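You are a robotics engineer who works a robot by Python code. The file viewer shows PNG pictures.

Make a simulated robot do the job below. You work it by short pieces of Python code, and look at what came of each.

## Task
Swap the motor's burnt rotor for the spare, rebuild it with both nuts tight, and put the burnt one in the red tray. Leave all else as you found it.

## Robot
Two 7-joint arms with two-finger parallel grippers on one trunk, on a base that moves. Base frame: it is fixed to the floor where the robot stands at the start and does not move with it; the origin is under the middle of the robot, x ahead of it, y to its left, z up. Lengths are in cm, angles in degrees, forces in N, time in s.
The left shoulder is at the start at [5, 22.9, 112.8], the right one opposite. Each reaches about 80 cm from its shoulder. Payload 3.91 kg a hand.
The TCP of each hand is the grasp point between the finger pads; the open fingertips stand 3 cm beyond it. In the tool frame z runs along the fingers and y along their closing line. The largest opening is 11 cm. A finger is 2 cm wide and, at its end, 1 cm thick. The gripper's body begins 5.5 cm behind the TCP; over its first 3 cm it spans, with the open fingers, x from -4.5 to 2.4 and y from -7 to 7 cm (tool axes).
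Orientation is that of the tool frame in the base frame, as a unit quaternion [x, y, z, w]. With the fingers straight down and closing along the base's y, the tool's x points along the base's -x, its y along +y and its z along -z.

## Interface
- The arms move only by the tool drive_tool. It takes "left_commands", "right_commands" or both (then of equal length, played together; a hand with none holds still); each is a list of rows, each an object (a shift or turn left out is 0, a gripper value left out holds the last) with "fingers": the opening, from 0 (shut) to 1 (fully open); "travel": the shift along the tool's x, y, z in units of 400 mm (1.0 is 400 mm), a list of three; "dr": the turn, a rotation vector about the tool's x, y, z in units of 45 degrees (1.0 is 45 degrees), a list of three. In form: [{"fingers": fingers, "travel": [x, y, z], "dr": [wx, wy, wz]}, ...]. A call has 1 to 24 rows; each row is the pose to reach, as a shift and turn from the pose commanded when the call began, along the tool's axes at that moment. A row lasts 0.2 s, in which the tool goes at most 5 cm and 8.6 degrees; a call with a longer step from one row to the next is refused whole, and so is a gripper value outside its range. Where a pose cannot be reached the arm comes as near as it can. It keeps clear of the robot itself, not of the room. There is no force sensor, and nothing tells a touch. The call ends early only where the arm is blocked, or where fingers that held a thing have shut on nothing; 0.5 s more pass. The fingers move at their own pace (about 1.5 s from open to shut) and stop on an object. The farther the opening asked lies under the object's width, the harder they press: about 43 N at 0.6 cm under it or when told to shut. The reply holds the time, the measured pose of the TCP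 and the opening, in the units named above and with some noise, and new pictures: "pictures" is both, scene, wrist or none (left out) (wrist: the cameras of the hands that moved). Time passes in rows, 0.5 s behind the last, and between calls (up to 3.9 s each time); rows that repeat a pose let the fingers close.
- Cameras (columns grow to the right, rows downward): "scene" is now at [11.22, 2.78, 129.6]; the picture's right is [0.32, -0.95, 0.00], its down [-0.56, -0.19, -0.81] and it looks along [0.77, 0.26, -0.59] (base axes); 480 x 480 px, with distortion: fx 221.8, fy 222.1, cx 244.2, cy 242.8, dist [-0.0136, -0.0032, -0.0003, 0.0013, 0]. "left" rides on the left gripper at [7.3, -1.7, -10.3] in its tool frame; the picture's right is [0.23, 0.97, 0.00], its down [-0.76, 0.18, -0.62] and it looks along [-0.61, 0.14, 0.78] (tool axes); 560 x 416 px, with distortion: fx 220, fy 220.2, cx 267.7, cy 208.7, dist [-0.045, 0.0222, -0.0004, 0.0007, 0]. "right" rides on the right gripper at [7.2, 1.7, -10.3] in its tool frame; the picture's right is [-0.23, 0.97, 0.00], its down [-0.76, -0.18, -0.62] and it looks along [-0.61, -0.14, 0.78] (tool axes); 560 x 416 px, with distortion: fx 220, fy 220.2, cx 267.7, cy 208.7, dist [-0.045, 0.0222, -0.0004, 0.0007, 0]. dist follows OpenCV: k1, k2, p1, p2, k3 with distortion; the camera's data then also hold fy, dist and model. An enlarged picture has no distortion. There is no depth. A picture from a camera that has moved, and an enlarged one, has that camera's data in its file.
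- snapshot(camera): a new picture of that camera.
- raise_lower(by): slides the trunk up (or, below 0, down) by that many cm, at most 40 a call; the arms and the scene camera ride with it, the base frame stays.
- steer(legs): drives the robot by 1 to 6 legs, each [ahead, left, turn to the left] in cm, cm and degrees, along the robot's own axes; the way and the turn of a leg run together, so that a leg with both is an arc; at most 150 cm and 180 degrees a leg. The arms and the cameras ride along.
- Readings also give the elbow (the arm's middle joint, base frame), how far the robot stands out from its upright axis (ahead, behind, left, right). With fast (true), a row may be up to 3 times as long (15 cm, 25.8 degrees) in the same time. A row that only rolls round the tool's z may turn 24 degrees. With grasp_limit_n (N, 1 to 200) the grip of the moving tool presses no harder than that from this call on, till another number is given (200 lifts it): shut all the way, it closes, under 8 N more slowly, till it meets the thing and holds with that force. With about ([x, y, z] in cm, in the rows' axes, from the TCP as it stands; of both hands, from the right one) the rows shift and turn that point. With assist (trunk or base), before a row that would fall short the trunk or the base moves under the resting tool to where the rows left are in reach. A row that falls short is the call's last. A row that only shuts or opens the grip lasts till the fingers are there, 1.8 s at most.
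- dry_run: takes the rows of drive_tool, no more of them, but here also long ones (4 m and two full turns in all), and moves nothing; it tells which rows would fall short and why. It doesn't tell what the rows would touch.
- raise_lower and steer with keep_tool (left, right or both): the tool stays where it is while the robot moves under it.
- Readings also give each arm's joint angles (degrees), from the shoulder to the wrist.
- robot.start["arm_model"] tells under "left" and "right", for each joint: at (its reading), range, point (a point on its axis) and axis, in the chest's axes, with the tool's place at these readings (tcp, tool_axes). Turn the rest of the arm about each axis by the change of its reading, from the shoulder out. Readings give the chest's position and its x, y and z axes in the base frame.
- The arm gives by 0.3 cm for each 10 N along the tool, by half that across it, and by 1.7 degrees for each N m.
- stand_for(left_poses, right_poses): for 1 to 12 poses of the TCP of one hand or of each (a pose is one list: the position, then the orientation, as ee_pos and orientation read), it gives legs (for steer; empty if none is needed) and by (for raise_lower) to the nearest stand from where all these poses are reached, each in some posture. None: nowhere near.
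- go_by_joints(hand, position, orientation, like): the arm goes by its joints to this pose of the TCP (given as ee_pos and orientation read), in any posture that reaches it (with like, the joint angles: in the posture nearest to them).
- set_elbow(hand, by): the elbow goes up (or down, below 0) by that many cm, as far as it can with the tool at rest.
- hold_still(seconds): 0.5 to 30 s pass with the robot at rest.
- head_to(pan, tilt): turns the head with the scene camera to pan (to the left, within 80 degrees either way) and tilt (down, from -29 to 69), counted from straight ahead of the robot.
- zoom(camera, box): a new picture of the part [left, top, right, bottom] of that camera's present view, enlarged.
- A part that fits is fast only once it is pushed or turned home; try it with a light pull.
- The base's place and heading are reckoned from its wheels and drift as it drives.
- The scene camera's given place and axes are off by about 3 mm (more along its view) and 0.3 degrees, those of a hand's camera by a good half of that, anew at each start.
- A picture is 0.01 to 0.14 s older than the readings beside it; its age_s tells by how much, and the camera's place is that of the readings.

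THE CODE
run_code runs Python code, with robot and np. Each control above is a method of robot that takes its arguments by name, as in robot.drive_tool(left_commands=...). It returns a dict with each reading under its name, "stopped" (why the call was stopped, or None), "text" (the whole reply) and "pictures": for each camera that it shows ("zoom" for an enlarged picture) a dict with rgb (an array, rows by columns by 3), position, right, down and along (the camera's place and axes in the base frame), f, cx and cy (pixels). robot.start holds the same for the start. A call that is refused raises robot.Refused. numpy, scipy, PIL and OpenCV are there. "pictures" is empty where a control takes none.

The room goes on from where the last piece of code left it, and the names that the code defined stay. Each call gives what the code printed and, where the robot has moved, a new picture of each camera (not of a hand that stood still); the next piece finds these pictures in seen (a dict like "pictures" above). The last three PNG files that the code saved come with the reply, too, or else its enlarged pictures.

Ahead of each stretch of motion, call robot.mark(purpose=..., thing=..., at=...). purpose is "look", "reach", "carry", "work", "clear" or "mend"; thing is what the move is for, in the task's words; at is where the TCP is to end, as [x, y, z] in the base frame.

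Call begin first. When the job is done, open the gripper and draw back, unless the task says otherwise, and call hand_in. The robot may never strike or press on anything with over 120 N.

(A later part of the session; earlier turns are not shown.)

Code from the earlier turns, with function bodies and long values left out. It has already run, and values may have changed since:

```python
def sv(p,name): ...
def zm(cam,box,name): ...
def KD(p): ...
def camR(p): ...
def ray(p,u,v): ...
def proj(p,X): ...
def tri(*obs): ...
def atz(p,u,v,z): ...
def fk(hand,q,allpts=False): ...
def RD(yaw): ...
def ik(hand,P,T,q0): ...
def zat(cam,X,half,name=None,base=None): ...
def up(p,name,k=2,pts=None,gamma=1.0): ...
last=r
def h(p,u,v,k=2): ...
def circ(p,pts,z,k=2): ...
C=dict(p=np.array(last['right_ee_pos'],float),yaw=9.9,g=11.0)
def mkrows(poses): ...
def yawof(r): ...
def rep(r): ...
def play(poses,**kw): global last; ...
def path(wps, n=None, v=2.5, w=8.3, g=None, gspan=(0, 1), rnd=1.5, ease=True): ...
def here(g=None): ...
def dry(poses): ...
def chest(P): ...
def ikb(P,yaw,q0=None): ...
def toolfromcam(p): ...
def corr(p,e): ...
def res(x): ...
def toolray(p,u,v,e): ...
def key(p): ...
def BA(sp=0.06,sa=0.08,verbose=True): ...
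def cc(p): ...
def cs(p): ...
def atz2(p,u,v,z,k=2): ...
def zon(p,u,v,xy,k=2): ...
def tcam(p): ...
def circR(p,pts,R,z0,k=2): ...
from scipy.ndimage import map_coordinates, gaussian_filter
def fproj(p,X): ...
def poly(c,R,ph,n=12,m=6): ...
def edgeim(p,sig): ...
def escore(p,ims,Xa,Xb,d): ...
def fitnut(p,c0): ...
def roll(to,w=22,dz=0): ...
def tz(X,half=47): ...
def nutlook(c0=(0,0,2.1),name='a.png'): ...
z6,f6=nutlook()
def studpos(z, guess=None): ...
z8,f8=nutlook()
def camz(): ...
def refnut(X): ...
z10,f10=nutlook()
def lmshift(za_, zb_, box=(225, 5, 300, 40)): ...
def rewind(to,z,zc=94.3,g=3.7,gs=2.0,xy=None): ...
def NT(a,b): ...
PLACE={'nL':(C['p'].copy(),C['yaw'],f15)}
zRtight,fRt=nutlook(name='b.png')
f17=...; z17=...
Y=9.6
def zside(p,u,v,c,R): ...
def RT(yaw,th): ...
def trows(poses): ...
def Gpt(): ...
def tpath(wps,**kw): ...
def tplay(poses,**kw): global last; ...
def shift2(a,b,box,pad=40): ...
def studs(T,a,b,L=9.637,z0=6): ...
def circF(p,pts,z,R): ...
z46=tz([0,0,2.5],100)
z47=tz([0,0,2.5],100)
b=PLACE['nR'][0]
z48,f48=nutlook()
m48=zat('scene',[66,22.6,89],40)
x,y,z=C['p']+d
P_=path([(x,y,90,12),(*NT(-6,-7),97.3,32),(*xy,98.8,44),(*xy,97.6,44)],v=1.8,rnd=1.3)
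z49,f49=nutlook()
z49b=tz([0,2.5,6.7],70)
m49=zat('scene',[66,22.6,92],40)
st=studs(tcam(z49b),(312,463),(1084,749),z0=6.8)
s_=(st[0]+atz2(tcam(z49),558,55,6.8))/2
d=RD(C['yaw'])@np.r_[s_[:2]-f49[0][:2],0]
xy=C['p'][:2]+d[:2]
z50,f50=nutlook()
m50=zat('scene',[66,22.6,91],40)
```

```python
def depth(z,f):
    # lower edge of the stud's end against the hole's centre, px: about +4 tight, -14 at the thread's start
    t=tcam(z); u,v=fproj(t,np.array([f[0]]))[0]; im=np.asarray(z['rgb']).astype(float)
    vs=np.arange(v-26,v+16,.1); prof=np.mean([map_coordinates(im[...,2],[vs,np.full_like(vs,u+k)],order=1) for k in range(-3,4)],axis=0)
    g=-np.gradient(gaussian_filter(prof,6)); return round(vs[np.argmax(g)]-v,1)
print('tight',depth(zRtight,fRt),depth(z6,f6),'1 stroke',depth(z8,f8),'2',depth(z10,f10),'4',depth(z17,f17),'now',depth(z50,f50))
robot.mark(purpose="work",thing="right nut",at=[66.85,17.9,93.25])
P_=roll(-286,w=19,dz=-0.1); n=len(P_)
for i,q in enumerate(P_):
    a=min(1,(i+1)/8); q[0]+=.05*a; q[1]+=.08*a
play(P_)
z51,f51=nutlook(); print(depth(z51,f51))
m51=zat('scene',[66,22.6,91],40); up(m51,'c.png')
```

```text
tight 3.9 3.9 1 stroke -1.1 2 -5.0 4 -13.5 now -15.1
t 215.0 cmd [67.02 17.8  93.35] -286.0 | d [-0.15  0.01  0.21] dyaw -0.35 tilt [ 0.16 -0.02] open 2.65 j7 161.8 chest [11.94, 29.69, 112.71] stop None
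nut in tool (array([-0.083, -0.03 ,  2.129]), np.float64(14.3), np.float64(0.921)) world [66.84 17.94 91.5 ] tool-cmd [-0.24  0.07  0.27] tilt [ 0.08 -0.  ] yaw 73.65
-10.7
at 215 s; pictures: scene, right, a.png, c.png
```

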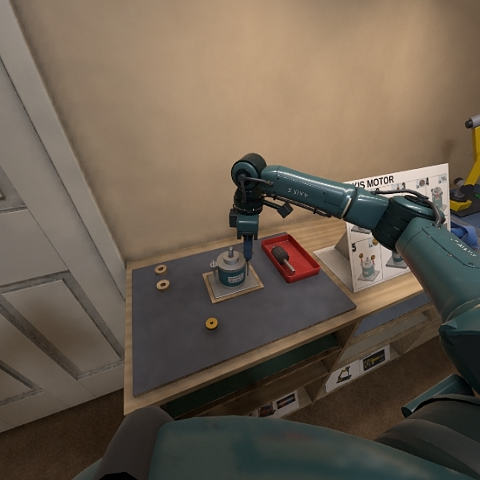

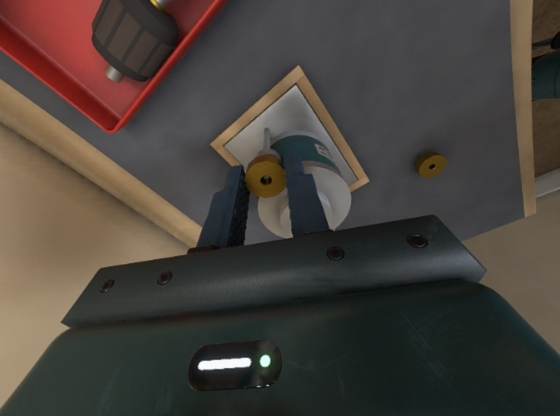

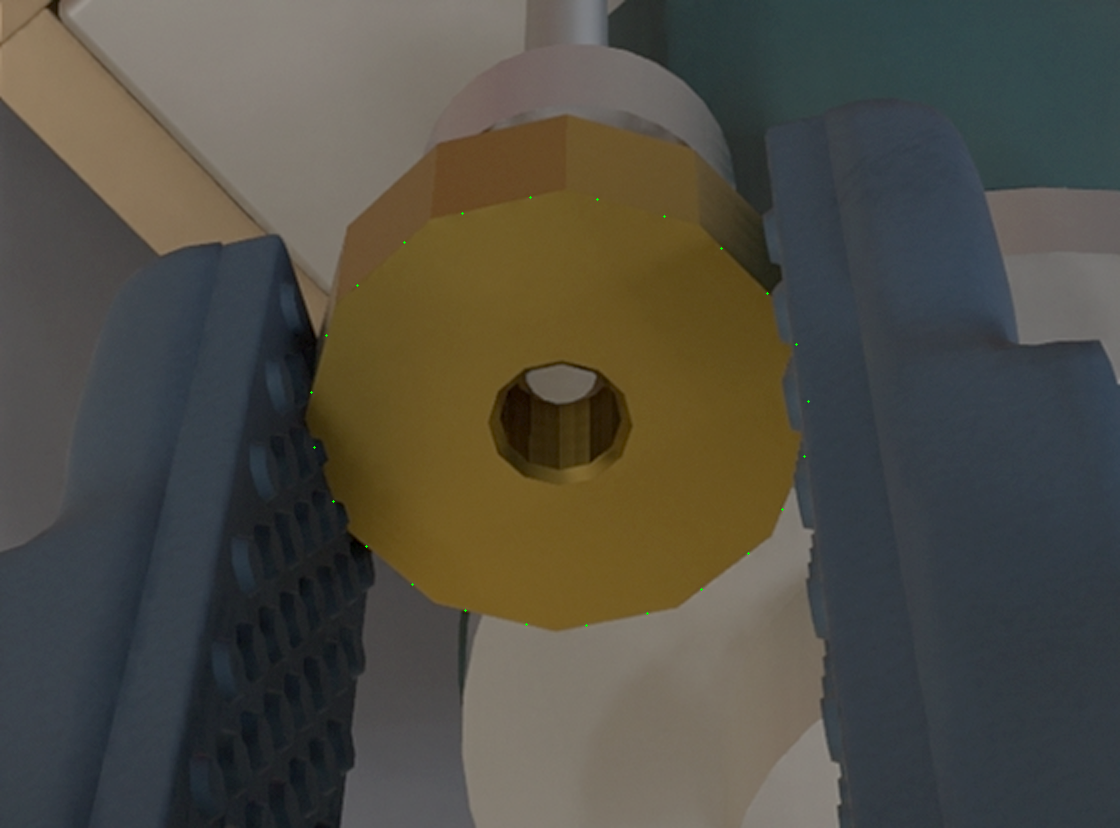

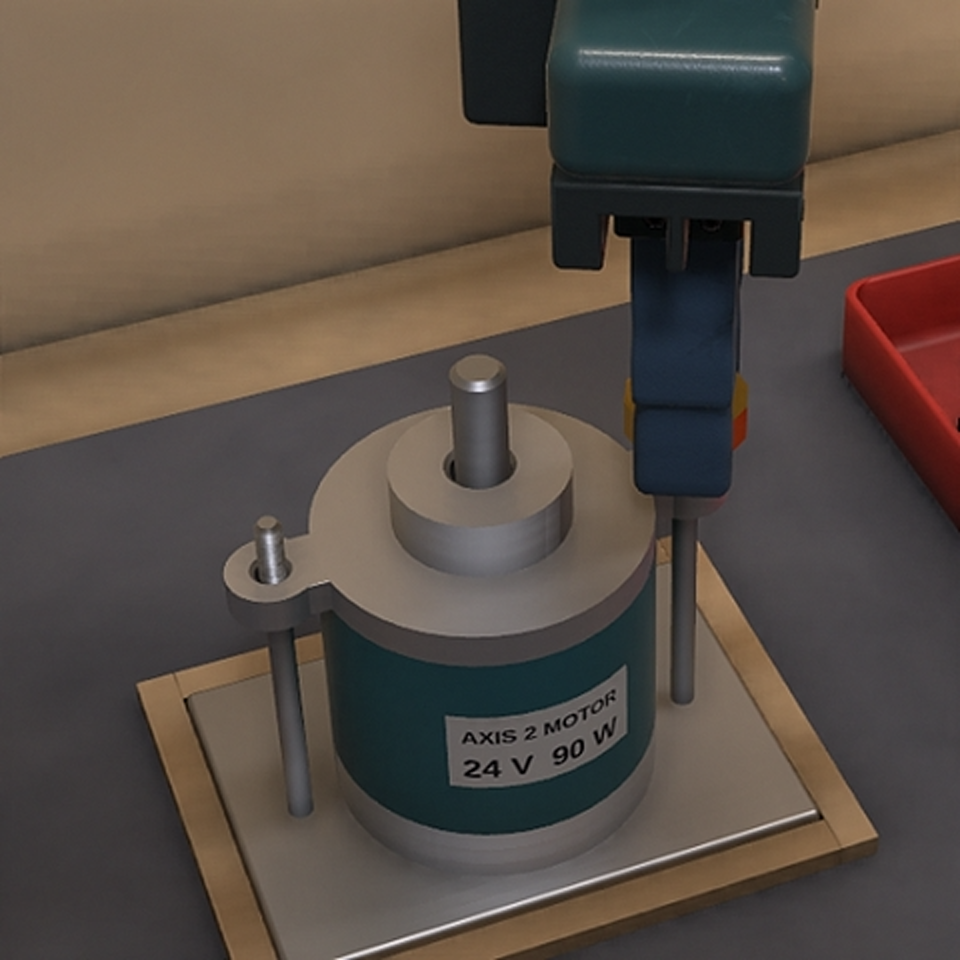

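```python
zg=93.42
for i in range(2,5):
    rewind(44,zg,g=3.4,xy=(67.04,17.82)); assert 2.5<last['right_opening']<2.8
    za_,fa_=nutlook(name='b.png')
    play(roll(-286,w=21,dz=-0.1))
    z52,f52=nutlook(); dd=depth(z52,f52); print(i,'depth',depth(za_,fa_),dd)
    zg-=0.1
    if abs(yawof(last)[0]-C['yaw'])>1.5: break
m52=zat('scene',[66,22.6,91],40); up(m52,'c.png')
```

```text
t 220.1 cmd [67.04 17.82 93.42] 44 | d [-0.05  0.06  0.17] dyaw 0.05 tilt [-0.26  0.02] open 2.64 j7 -168.2 chest [11.93, 29.6, 112.8] stop None
nut in tool (array([-0.048, -0.021,  2.031]), np.float64(14.5), np.float64(0.926)) world [66.83 17.84 91.49] tool-cmd [-0.25 -0.    0.1 ] tilt [-0.19  0.08] yaw 44.1
t 224.1 cmd [67.04 17.82 93.32] -286.0 | d [-0.02 -0.02  0.14] dyaw 0.06 tilt [-0.09 -0.07] open 2.66 j7 161.1 chest [11.96, 29.58, 112.82] stop None
nut in tool (array([-0.063, -0.027,  2.059]), np.float64(15.2), np.float64(0.932)) world [66.82 18.   91.41] tool-cmd [-0.26  0.13  0.15] tilt [-0.09 -0.05] yaw 74.07
2 depth -11.0 -6.8
t 229.0 cmd [67.04 17.82 93.32] 44 | d [-0.02  0.    0.12] dyaw 0.31 tilt [ 0.19 -0.17] open 2.65 j7 -168.2 chest [11.96, 29.58, 112.82] stop None
nut in tool (array([-0.037, -0.027,  2.032]), np.float64(14.9), np.float64(0.937)) world [66.95 17.88 91.34] tool-cmd [-0.15  0.06  0.05] tilt [ 0.27 -0.12] yaw 44.22
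t 233.6 cmd [67.04 17.82 93.22] -286.0 | d [-0.12  0.02  0.1 ] dyaw -0.1 tilt [ 0.16 -0.02] open 2.62 j7 161.5 chest [11.84, 29.62, 112.67] stop None
nut in tool (array([-0.039, -0.03 ,  2.037]), np.float64(16.3), np.float64(0.946)) world [66.9  17.99 91.26] tool-cmd [-0.18  0.14  0.08] tilt [ 0.19 -0.03] yaw 73.91
3 depth -7.0 -2.7
t 239.2 cmd [67.04 17.82 93.22] 44 | d [-0.06  0.07  0.19] dyaw 0.16 tilt [0.17 0.19] open 2.62 j7 -168.2 chest [11.81, 29.63, 112.68] stop None
nut in tool (array([-0.017, -0.028,  2.194]), np.float64(16.0), np.float64(0.889)) world [66.79 17.96 91.22] tool-cmd [-0.29  0.14  0.19] tilt [0.16 0.09] yaw 44.24
t 243.2 cmd [67.04 17.82 93.12] -286.0 | d [-0.1   0.18  0.25] dyaw -0.1 tilt [0.02 0.16] open 2.62 j7 161.0 chest [11.96, 29.65, 112.79] stop None
nut in tool (array([-0.019, -0.029,  2.207]), np.float64(16.1), np.float64(0.914)) world [66.8  17.9  91.27] tool-cmd [-0.28  0.07  0.36] tilt [0.06 0.14] yaw 73.82
4 depth -2.5 2.1
at 243 s; pictures: scene, b.png, a.png, c.png
```

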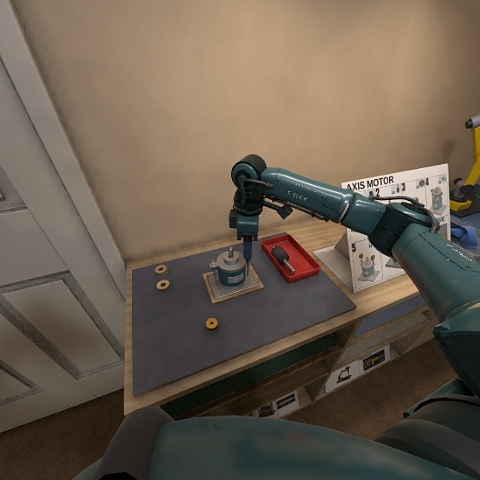

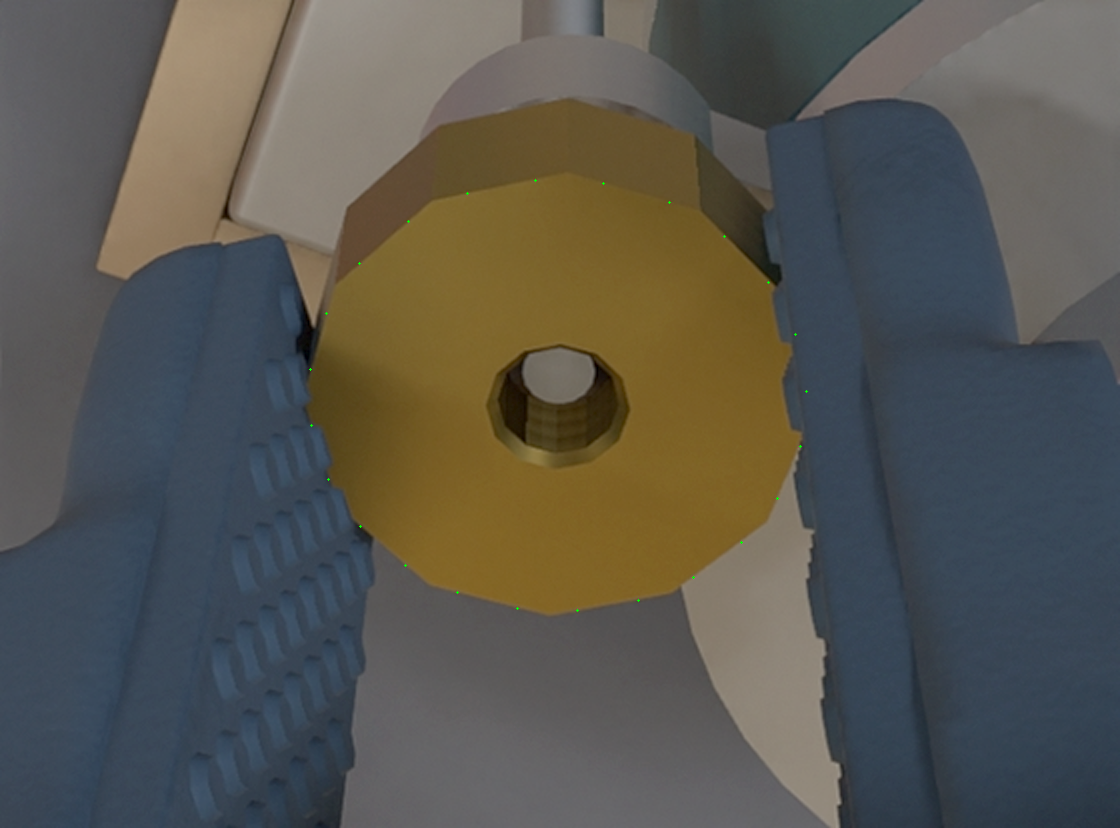

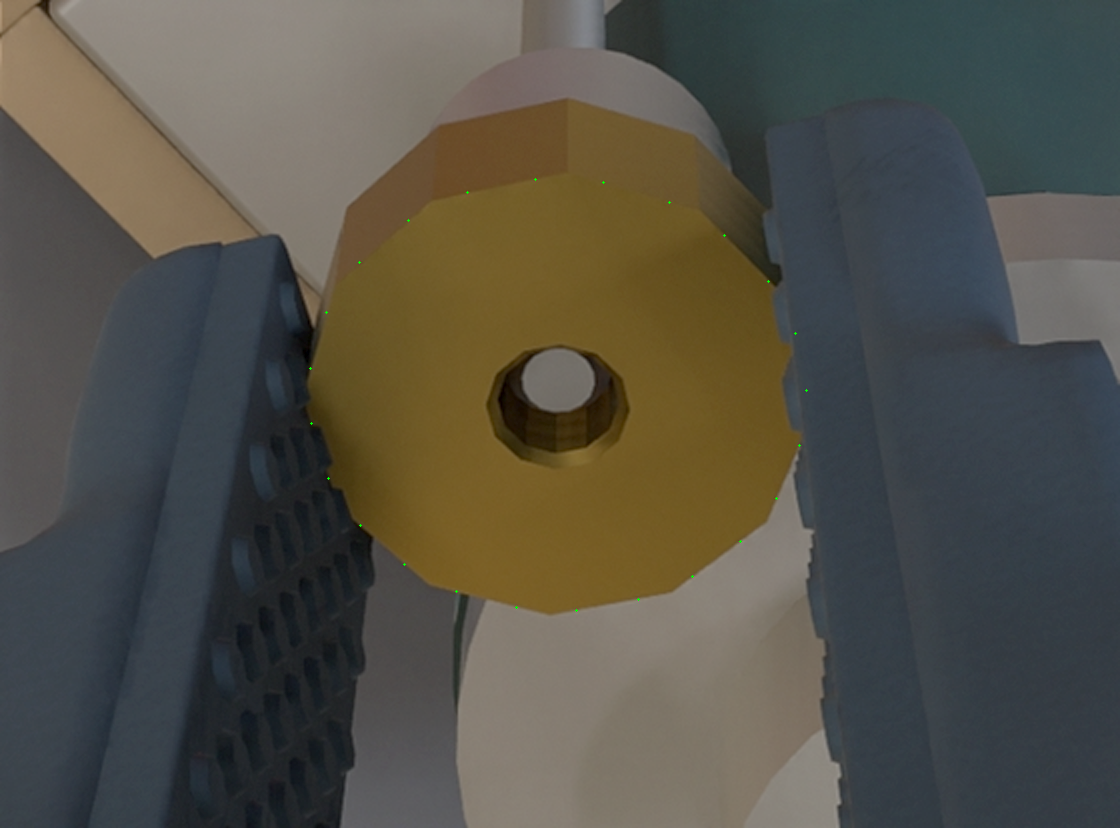

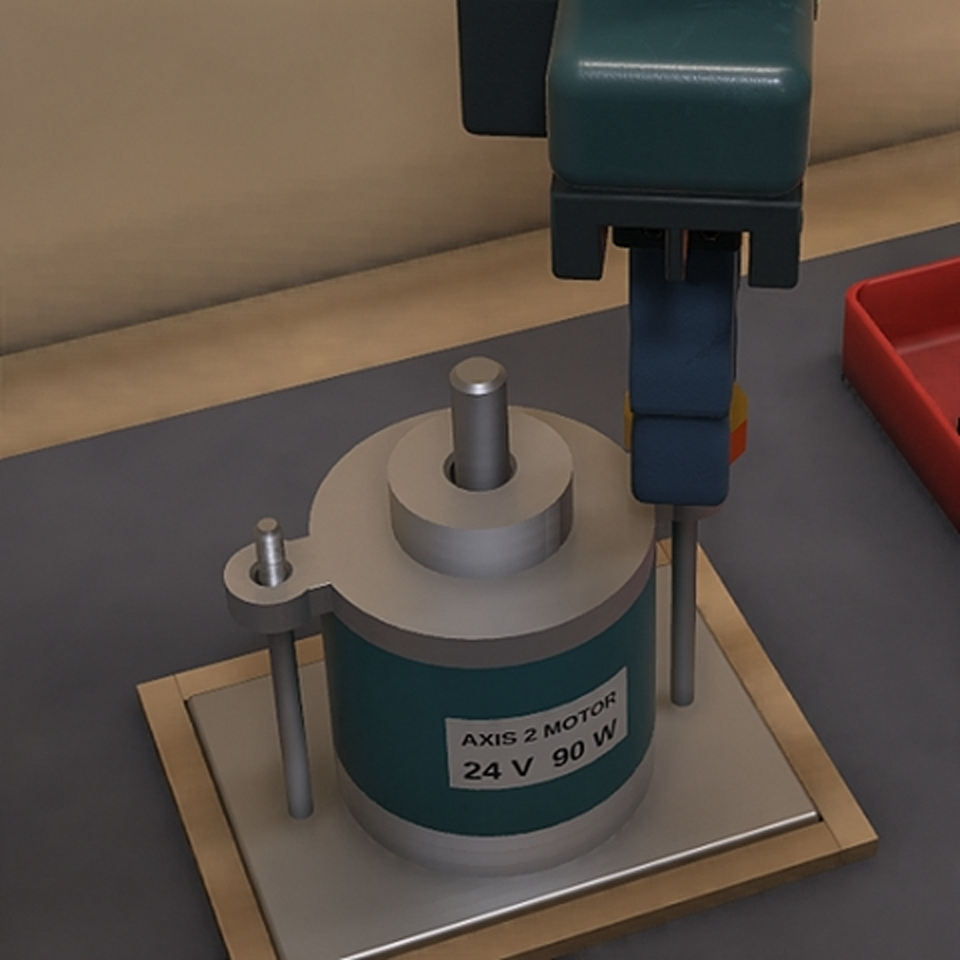

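```python
def motorang():
    # the motor's turn in the scene camera, from the plate's bright front edge
    z=cs(zat('scene',[66,22.6,86],40)); im=np.asarray(z['rgb']).astype(float)[...,2]; pts=[]
    for b in np.linspace(-5.5,5.5,12):
        a=np.arange(-5.2,-3.9,.01); X=np.array([[*NT(q,b),81.63] for q in a]); uv=fproj(z,X)
        pr=map_coordinates(im,uv[:,::-1].T,order=1); pts.append((b,a[np.argmax(gaussian_filter(pr,3))]))
    k=np.polyfit(*np.array(pts).T,1); return round(-np.degrees(k[0]),2),round(k[1],2)
def state(name='a.png'):
    z,f=nutlook(name=name); P,R=toolfromcam(z); yw=np.degrees(np.arctan2(-R[1,0],-R[0,0])); lag=(yw-C['yaw']+180)%360-180
    print('   >> yaw',round(C['yaw'],1),'lag',round(lag,2),'phase',f[1],'depth',depth(z,f),'open',last['right_opening'],'motor',motorang()); return lag,f[1],z,f
rewind(43,93.15,g=3.4,xy=(67.04,17.82)); assert 2.5<last['right_opening']<2.8
l0,p0,_,_=state('b.png')
play(roll(-57,w=16,dz=-0.02))
for i in range(12):
    l,p,z53,f53=state()
    if l>0.9 or abs(p-p0)>1.5: break
    x,y,z=C['p']; play([[x,y,z,C['yaw']-4,None],[x,y,z,C['yaw']-8,None]])
m53=zat('scene',[66,22.6,89],40); up(m53,'c.png')
```

```text
t 248.1 cmd [67.04 17.82 93.15] 43 | d [0.   0.04 0.02] dyaw 0.07 tilt [-0.06 -0.15] open 2.64 j7 -167.2 chest [11.99, 29.65, 112.78] stop None
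nut in tool (array([-0.026, -0.024,  2.027]), np.float64(14.7), np.float64(0.944)) world [66.89 17.83 91.24] tool-cmd [-0.18  0.02  0.12] tilt [-0.06 -0.08] yaw 43.11
   >> yaw 43 lag 0.11 phase 14.7 depth 1.9 open 2.64 motor (np.float64(0.09), np.float64(-4.37))
t 250.3 cmd [67.04 17.82 93.13] -57.0 | d [0.   0.03 0.01] dyaw -0.13 tilt [-0.05 -0.1 ] open 2.6 j7 -67.2 chest [12.03, 29.67, 112.62] stop None
nut in tool (array([-0.013, -0.019,  2.005]), np.float64(14.7), np.float64(1.332)) world [66.88 17.78 91.23] tool-cmd [-0.15 -0.02  0.1 ] tilt [-0.07  0.04] yaw -57.1
   >> yaw -57.0 lag -0.1 phase 14.7 depth 3.4 open 2.6 motor (np.float64(0.07), np.float64(-4.37))
t 251.6 cmd [67.04 17.82 93.13] -65.0 | d [0.   0.03 0.01] dyaw 0.16 tilt [-0.1   0.06] open 2.6 j7 -59.5 chest [12.05, 29.66, 112.62] stop None
nut in tool (array([-0.012, -0.02 ,  2.005]), np.float64(14.7), np.float64(1.409)) world [66.68 17.89 91.13] tool-cmd [-0.34  0.09  0.01] tilt [-0.14  0.05] yaw -64.75
   >> yaw -65.0 lag 0.25 phase 14.7 depth 3.5 open 2.6 motor (np.float64(0.03), np.float64(-4.37))
t 252.8 cmd [67.04 17.82 93.13] -73.0 | d [0.   0.02 0.01] dyaw -0.01 tilt [-0.18  0.14] open 2.6 j7 -51.3 chest [12.06, 29.66, 112.62] stop None
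nut in tool (array([-0.011, -0.02 ,  2.003]), np.float64(14.7), np.float64(1.419)) world [66.92 17.88 91.13] tool-cmd [-0.11  0.08  0.01] tilt [0.02 0.03] yaw -73.03
   >> yaw -73.0 lag -0.03 phase 14.7 depth 3.5 open 2.6 motor (np.float64(0.04), np.float64(-4.37))
t 253.6 cmd [67.04 17.82 93.13] -81.0 | d [0.   0.02 0.01] dyaw 0.08 tilt [-0.25  0.06] open 2.6 j7 -43.4 chest [12.06, 29.66, 112.62] stop None
nut in tool (array([-0.011, -0.02 ,  2.002]), np.float64(15.0), np.float64(1.391)) world [66.86 17.89 91.17] tool-cmd [-0.17  0.08  0.05] tilt [0.  0.1] yaw -81.02
   >> yaw -81.0 lag -0.02 phase 15.0 depth 3.5 open 2.6 motor (np.float64(0.05), np.float64(-4.37))
t 254.4 cmd [67.04 17.82 93.13] -89.0 | d [ 0.    0.02 -0.  ] dyaw 0.13 tilt [-0.16  0.16] open 2.6 j7 -35.4 chest [12.07, 29.66, 112.61] stop None
nut in tool (array([-0.012, -0.019,  2.003]), np.float64(15.3), np.float64(1.368)) world [66.83 17.8  91.18] tool-cmd [-0.19 -0.01  0.05] tilt [-0.13  0.1 ] yaw -89.01
   >> yaw -89.0 lag -0.01 phase 15.3 depth 3.6 open 2.6 motor (np.float64(0.06), np.float64(-4.37))
t 255.2 cmd [67.04 17.82 93.13] -97.0 | d [ 0.    0.02 -0.  ] dyaw 0.03 tilt [0.01 0.16] open 2.6 j7 -27.4 chest [12.07, 29.66, 112.62] stop None
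nut in tool (array([-0.014, -0.02 ,  2.007]), np.float64(15.2), np.float64(1.274)) world [66.75 17.92 91.18] tool-cmd [-0.27  0.11  0.05] tilt [-0.03  0.14] yaw -96.93
   >> yaw -97.0 lag 0.07 phase 15.2 depth 3.7 open 2.6 motor (np.float64(0.03), np.float64(-4.37))
t 255.9 cmd [67.04 17.82 93.13] -105.0 | d [ 0.    0.02 -0.  ] dyaw 0.05 tilt [-0.16  0.02] open 2.6 j7 -19.4 chest [12.07, 29.66, 112.62] stop None
nut in tool (array([-0.014, -0.02 ,  2.008]), np.float64(15.3), np.float64(1.153)) world [66.83 17.83 91.1 ] tool-cmd [-0.19  0.01 -0.02] tilt [-0.02  0.12] yaw -104.97
   >> yaw -105.0 lag 0.03 phase 15.3 depth 3.9 open 2.6 motor (np.float64(0.03), np.float64(-4.37))
t 256.5 cmd [67.04 17.82 93.13] -113.0 | d [ 0.    0.02 -0.  ] dyaw 0.32 tilt [0. 0.] open 2.6 j7 -11.7 chest [12.07, 29.66, 112.62] stop None
nut in tool (array([-0.014, -0.02 ,  2.006]), np.float64(16.0), np.float64(1.085)) world [66.79 17.94 91.23] tool-cmd [-0.23  0.12  0.1 ] tilt [-0.02  0.16] yaw -112.66
   >> yaw -113.0 lag 0.34 phase 16.0 depth 3.9 open 2.6 motor (np.float64(0.08), np.float64(-4.36))
t 257.3 cmd [67.04 17.82 93.13] -121.0 | d [ 0.    0.02 -0.  ] dyaw -0.02 tilt [0. 0.] open 2.6 j7 -3.5 chest [12.05, 29.66, 112.63] stop None
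nut in tool (array([-0.021, -0.021,  2.019]), np.float64(15.4), np.float64(1.053)) world [66.89 18.06 91.24] tool-cmd [-0.13  0.24  0.13] tilt [0.07 0.16] yaw -120.87
   >> yaw -121.0 lag 0.13 phase 15.4 depth 4.2 open 2.6 motor (np.float64(0.06), np.float64(-4.36))
t 258.1 cmd [67.04 17.82 93.13] -129.0 | d [ 0.    0.02 -0.01] dyaw -0.18 tilt [-0.05  0.1 ] open 2.6 j7 4.6 chest [12.07, 29.66, 112.62] stop None
nut in tool (array([-0.02 , -0.021,  2.017]), np.float64(14.8), np.float64(1.071)) world [66.79 17.89 91.2 ] tool-cmd [-0.22  0.06  0.09] tilt [-0.05  0.17] yaw -128.92
   >> yaw -129.0 lag 0.08 phase 14.8 depth 4.2 open 2.6 motor (np.float64(0.07), np.float64(-4.36))
t 258.8 cmd [67.04 17.82 93.13] -137.0 | d [ 0.    0.02 -0.01] dyaw -0.08 tilt [-0.04  0.11] open 2.6 j7 12.6 chest [12.07, 29.66, 112.62] stop None
nut in tool (array([-0.024, -0.021,  2.021]), np.float64(15.4), np.float64(1.054)) world [66.81 17.87 91.03] tool-cmd [-0.2   0.05 -0.08] tilt [0.03 0.03] yaw -137.01
   >> yaw -137.0 lag -0.01 phase 15.4 depth 4.2 open 2.6 motor (np.float64(0.07), np.float64(-4.36))
t 259.5 cmd [67.04 17.82 93.13] -145.0 | d [ 0.    0.02 -0.01] dyaw 0.17 tilt [-0.07  0.22] open 2.6 j7 20.4 chest [12.07, 29.66, 112.62] stop None
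nut in tool (array([-0.019, -0.021,  2.014]), np.float64(14.8), np.float64(1.218)) world [66.78 17.81 91.12] tool-cmd [-0.23 -0.02  0.  ] tilt [0.06 0.17] yaw -144.92
   >> yaw -145.0 lag 0.08 phase 14.8 depth 4.2 open 2.6 motor (np.float64(0.06), np.float64(-4.36))
t 260.2 cmd [67.04 17.82 93.13] -153.0 | d [ 0.    0.02 -0.01] dyaw 0.07 tilt [0.08 0.14] open 2.6 j7 28.6 chest [12.07, 29.66, 112.62] stop None
at 260 s; pictures: scene, right, b.png, a.png, c.png
```

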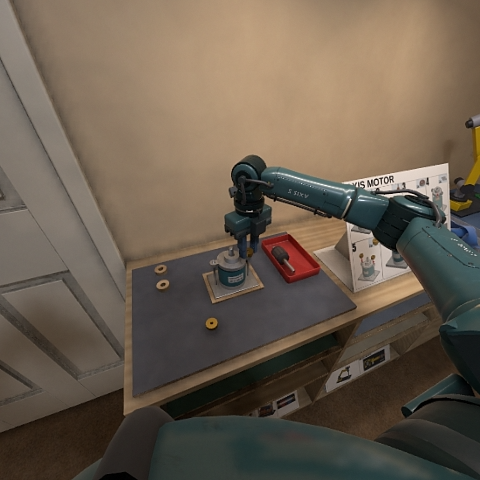

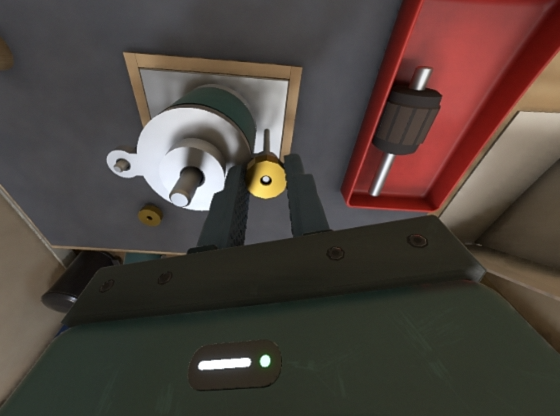

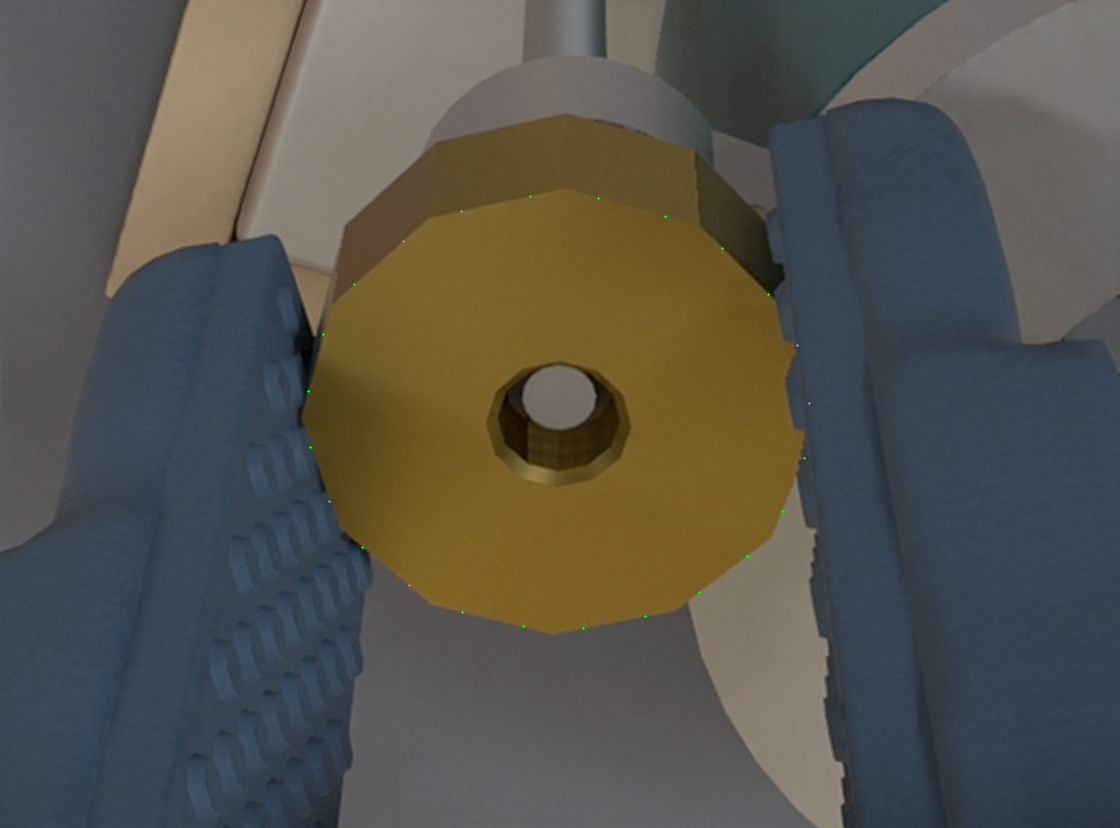

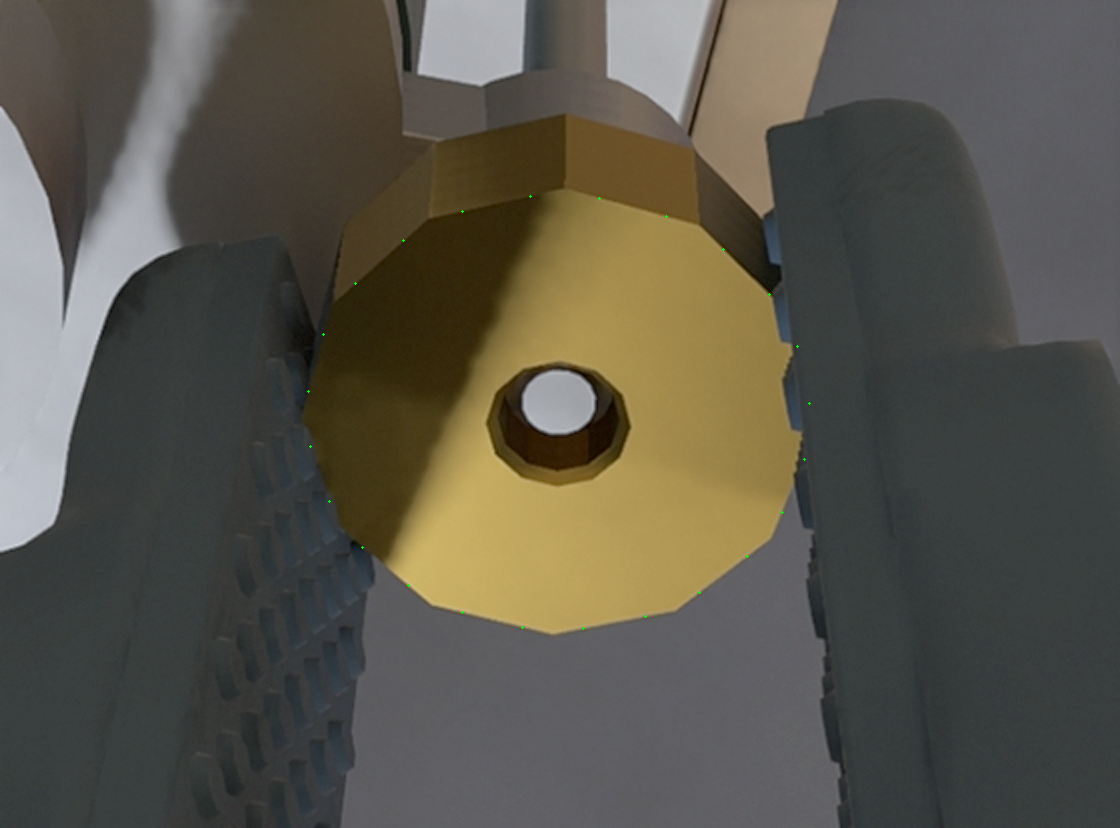

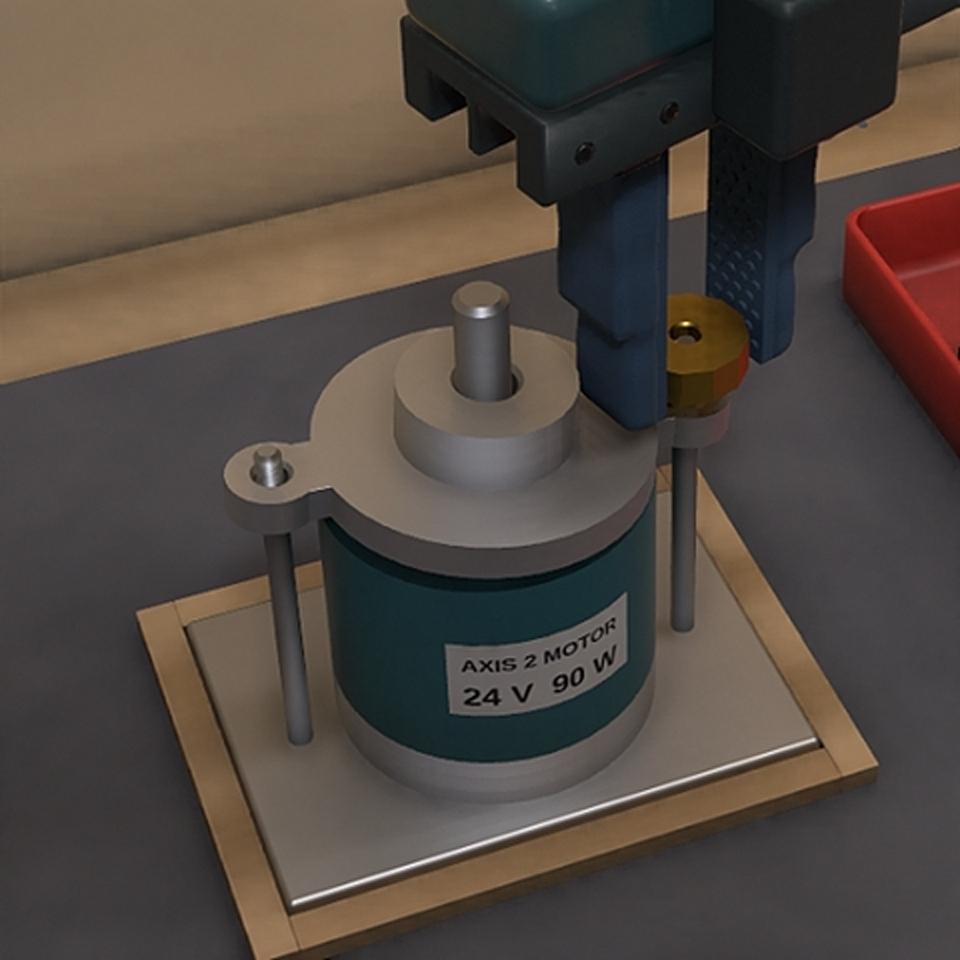

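```python
l,p,z53,f53=state('b.png')
robot.mark(purpose="mend",thing="right nut",at=[66.85,17.9,93.2])
play(roll(-97,w=12,dz=0.02))
l,p,z54,f54=state()
m54=zat('scene',[66,22.6,89],40); up(m54,'c.png')
```

```text
nut in tool (array([-0.017, -0.021,  2.013]), np.float64(14.8), np.float64(1.387)) world [66.83 17.97 91.13] tool-cmd [-0.18  0.13  0.01] tilt [-0.03  0.15] yaw -153.0
   >> yaw -153.0 lag 0.0 phase 14.8 depth 4.5 open 2.6 motor (np.float64(0.08), np.float64(-4.36))
t 261.8 cmd [67.04 17.82 93.15] -97.0 | d [ 0.01  0.02 -0.02] dyaw -0.22 tilt [-0.15  0.17] open 2.6 j7 -27.2 chest [12.07, 29.66, 112.62] stop None
nut in tool (array([-0.016, -0.021,  2.01 ]), np.float64(15.3), np.float64(1.265)) world [66.85 17.8  91.05] tool-cmd [-0.16 -0.01 -0.09] tilt [-0.18  0.14] yaw -97.17
   >> yaw -97.0 lag -0.17 phase 15.3 depth 3.6 open 2.6 motor (np.float64(0.08), np.float64(-4.35))
at 262 s; pictures: scene, right, b.png, a.png, c.png
```

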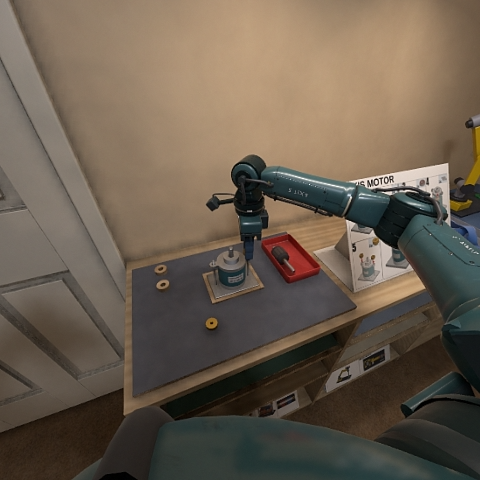

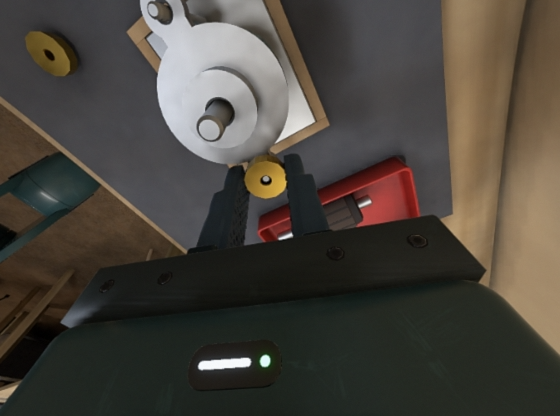

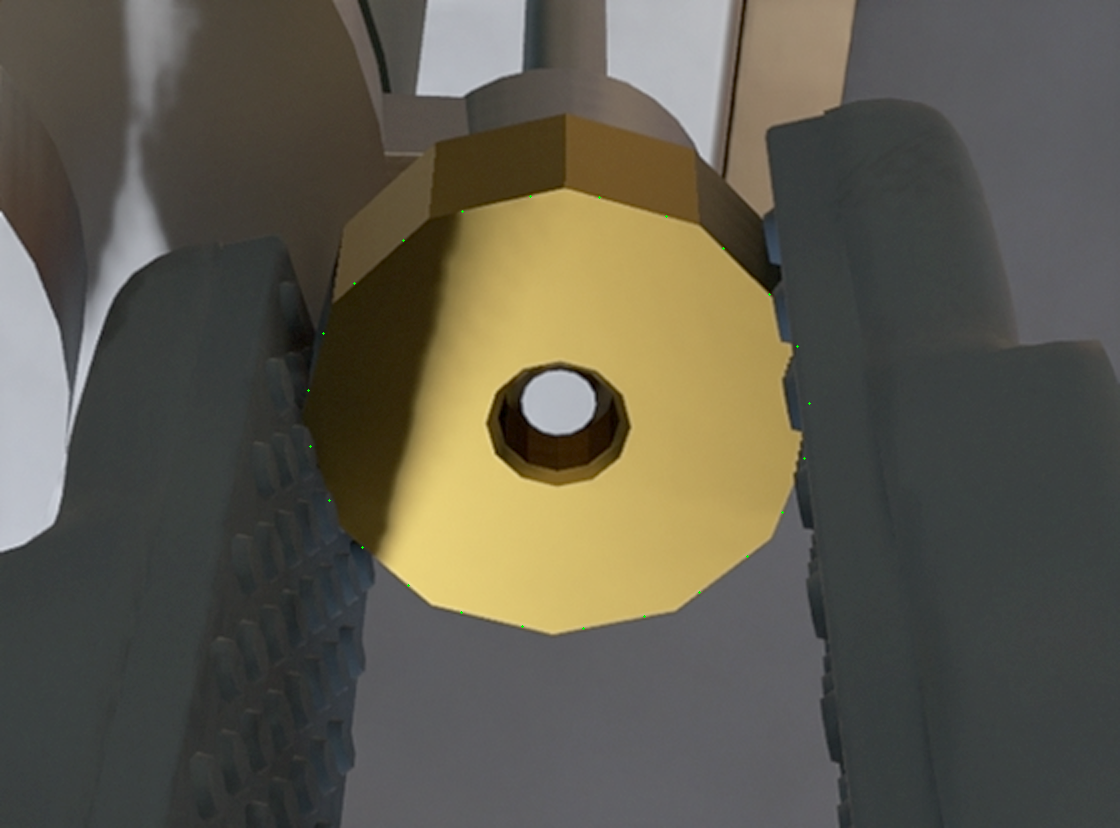

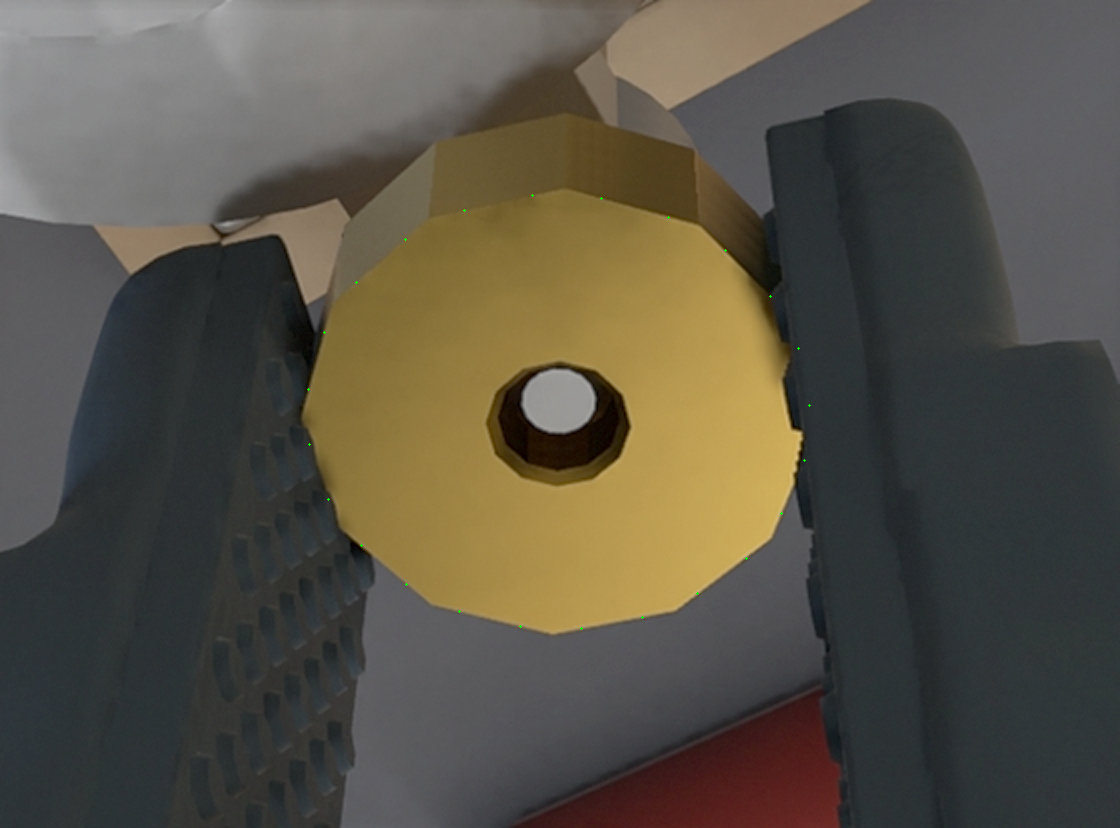

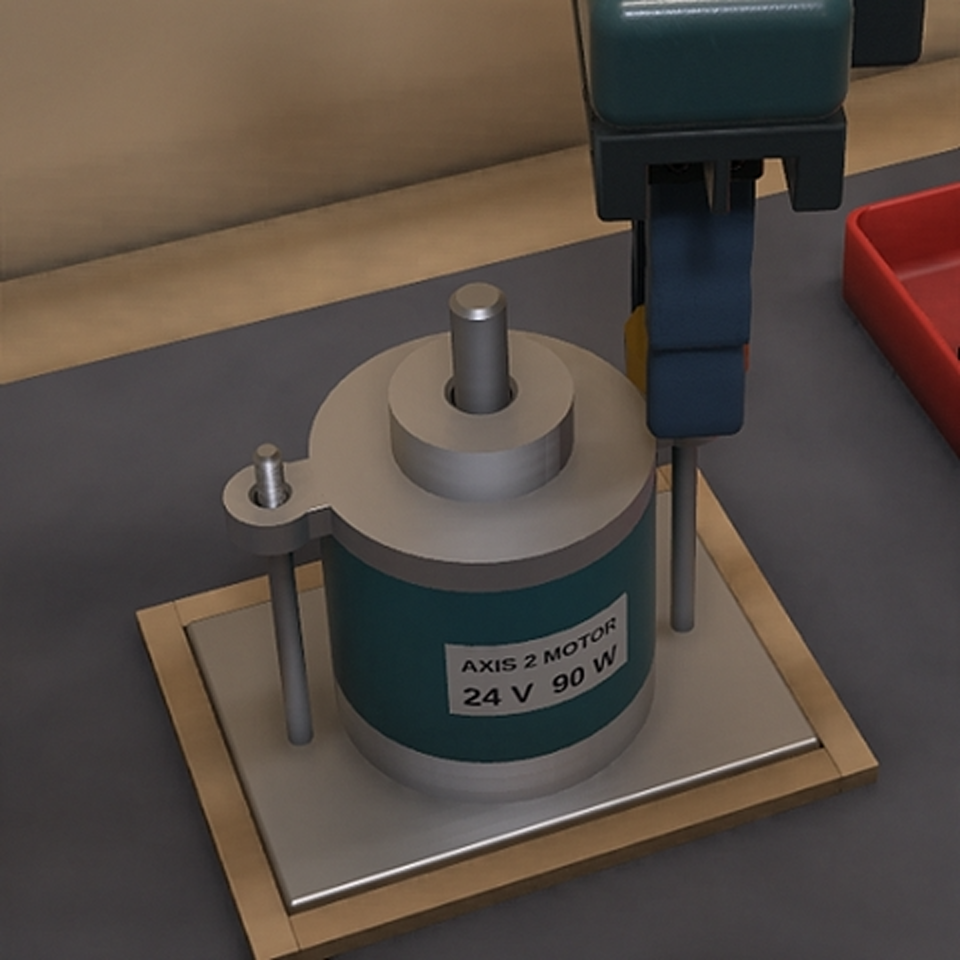

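```python
play([here(3.8)]); zR1,fR1=nutlook(name='b.png'); RYAW=C['yaw']
robot.mark(purpose="reach",thing="left nut",at=[53.0,29.7,84.8])
x,y,z=C['p']; b=PLACE['nL'][0]+np.array([.05,0,.02])
P_=path([(x,y,97.8,-88),(*NT(-7.5,0),96.8,-58),(b[0],b[1],90.5,-24),(b[0],b[1],b[2],-20)],v=1.9,rnd=1.6,g=4.1)
print(np.array([q[:4] for q in P_]).round(1)[:7])
play(P_)
z55,f55=nutlook()
m55=zat('scene',[66,22.6,89],40); up(m55,'c.png')
```

```text
t 263.2 cmd [67.04 17.82 93.15] -97.0 | d [0.03 0.03 0.04] dyaw -0.06 tilt [-0.08  0.09] open 3.79 j7 -27.3 chest [12.03, 29.67, 112.62] stop None
nut in tool (array([-0.023, -0.042,  2.065]), np.float64(14.8), np.float64(1.263)) world [66.8  17.89 91.1 ] tool-cmd [-0.2   0.09  0.01] tilt [-0.09  0.11] yaw -97.17
[[ 67.   17.8  93.8 -95.8]
 [ 67.   17.8  95.2 -93.1]
 [ 66.9  17.9  96.8 -89.4]
 [ 66.   18.2  97.6 -84.6]
 [ 64.5  18.9  97.5 -78.8]
 [ 62.8  19.6  97.3 -72.9]
 [ 61.1  20.3  97.1 -66.9]]
t 267.4 cmd [53.23 29.58 84.7 ] -20.0 | d [-0.13  0.11  0.1 ] dyaw 0.08 tilt [ 0.09 -0.13] open 4.12 j7 -73.1 chest [12.02, 29.67, 112.62] stop None
nut in tool (array([-0.047,  0.03 ,  2.106]), np.float64(14.4), np.float64(1.352)) world [53.   29.69 82.66] tool-cmd [-0.29  0.1   0.07] tilt [ 0.12 -0.06] yaw -19.93
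at 267 s; pictures: scene, right, b.png, a.png, c.png
```

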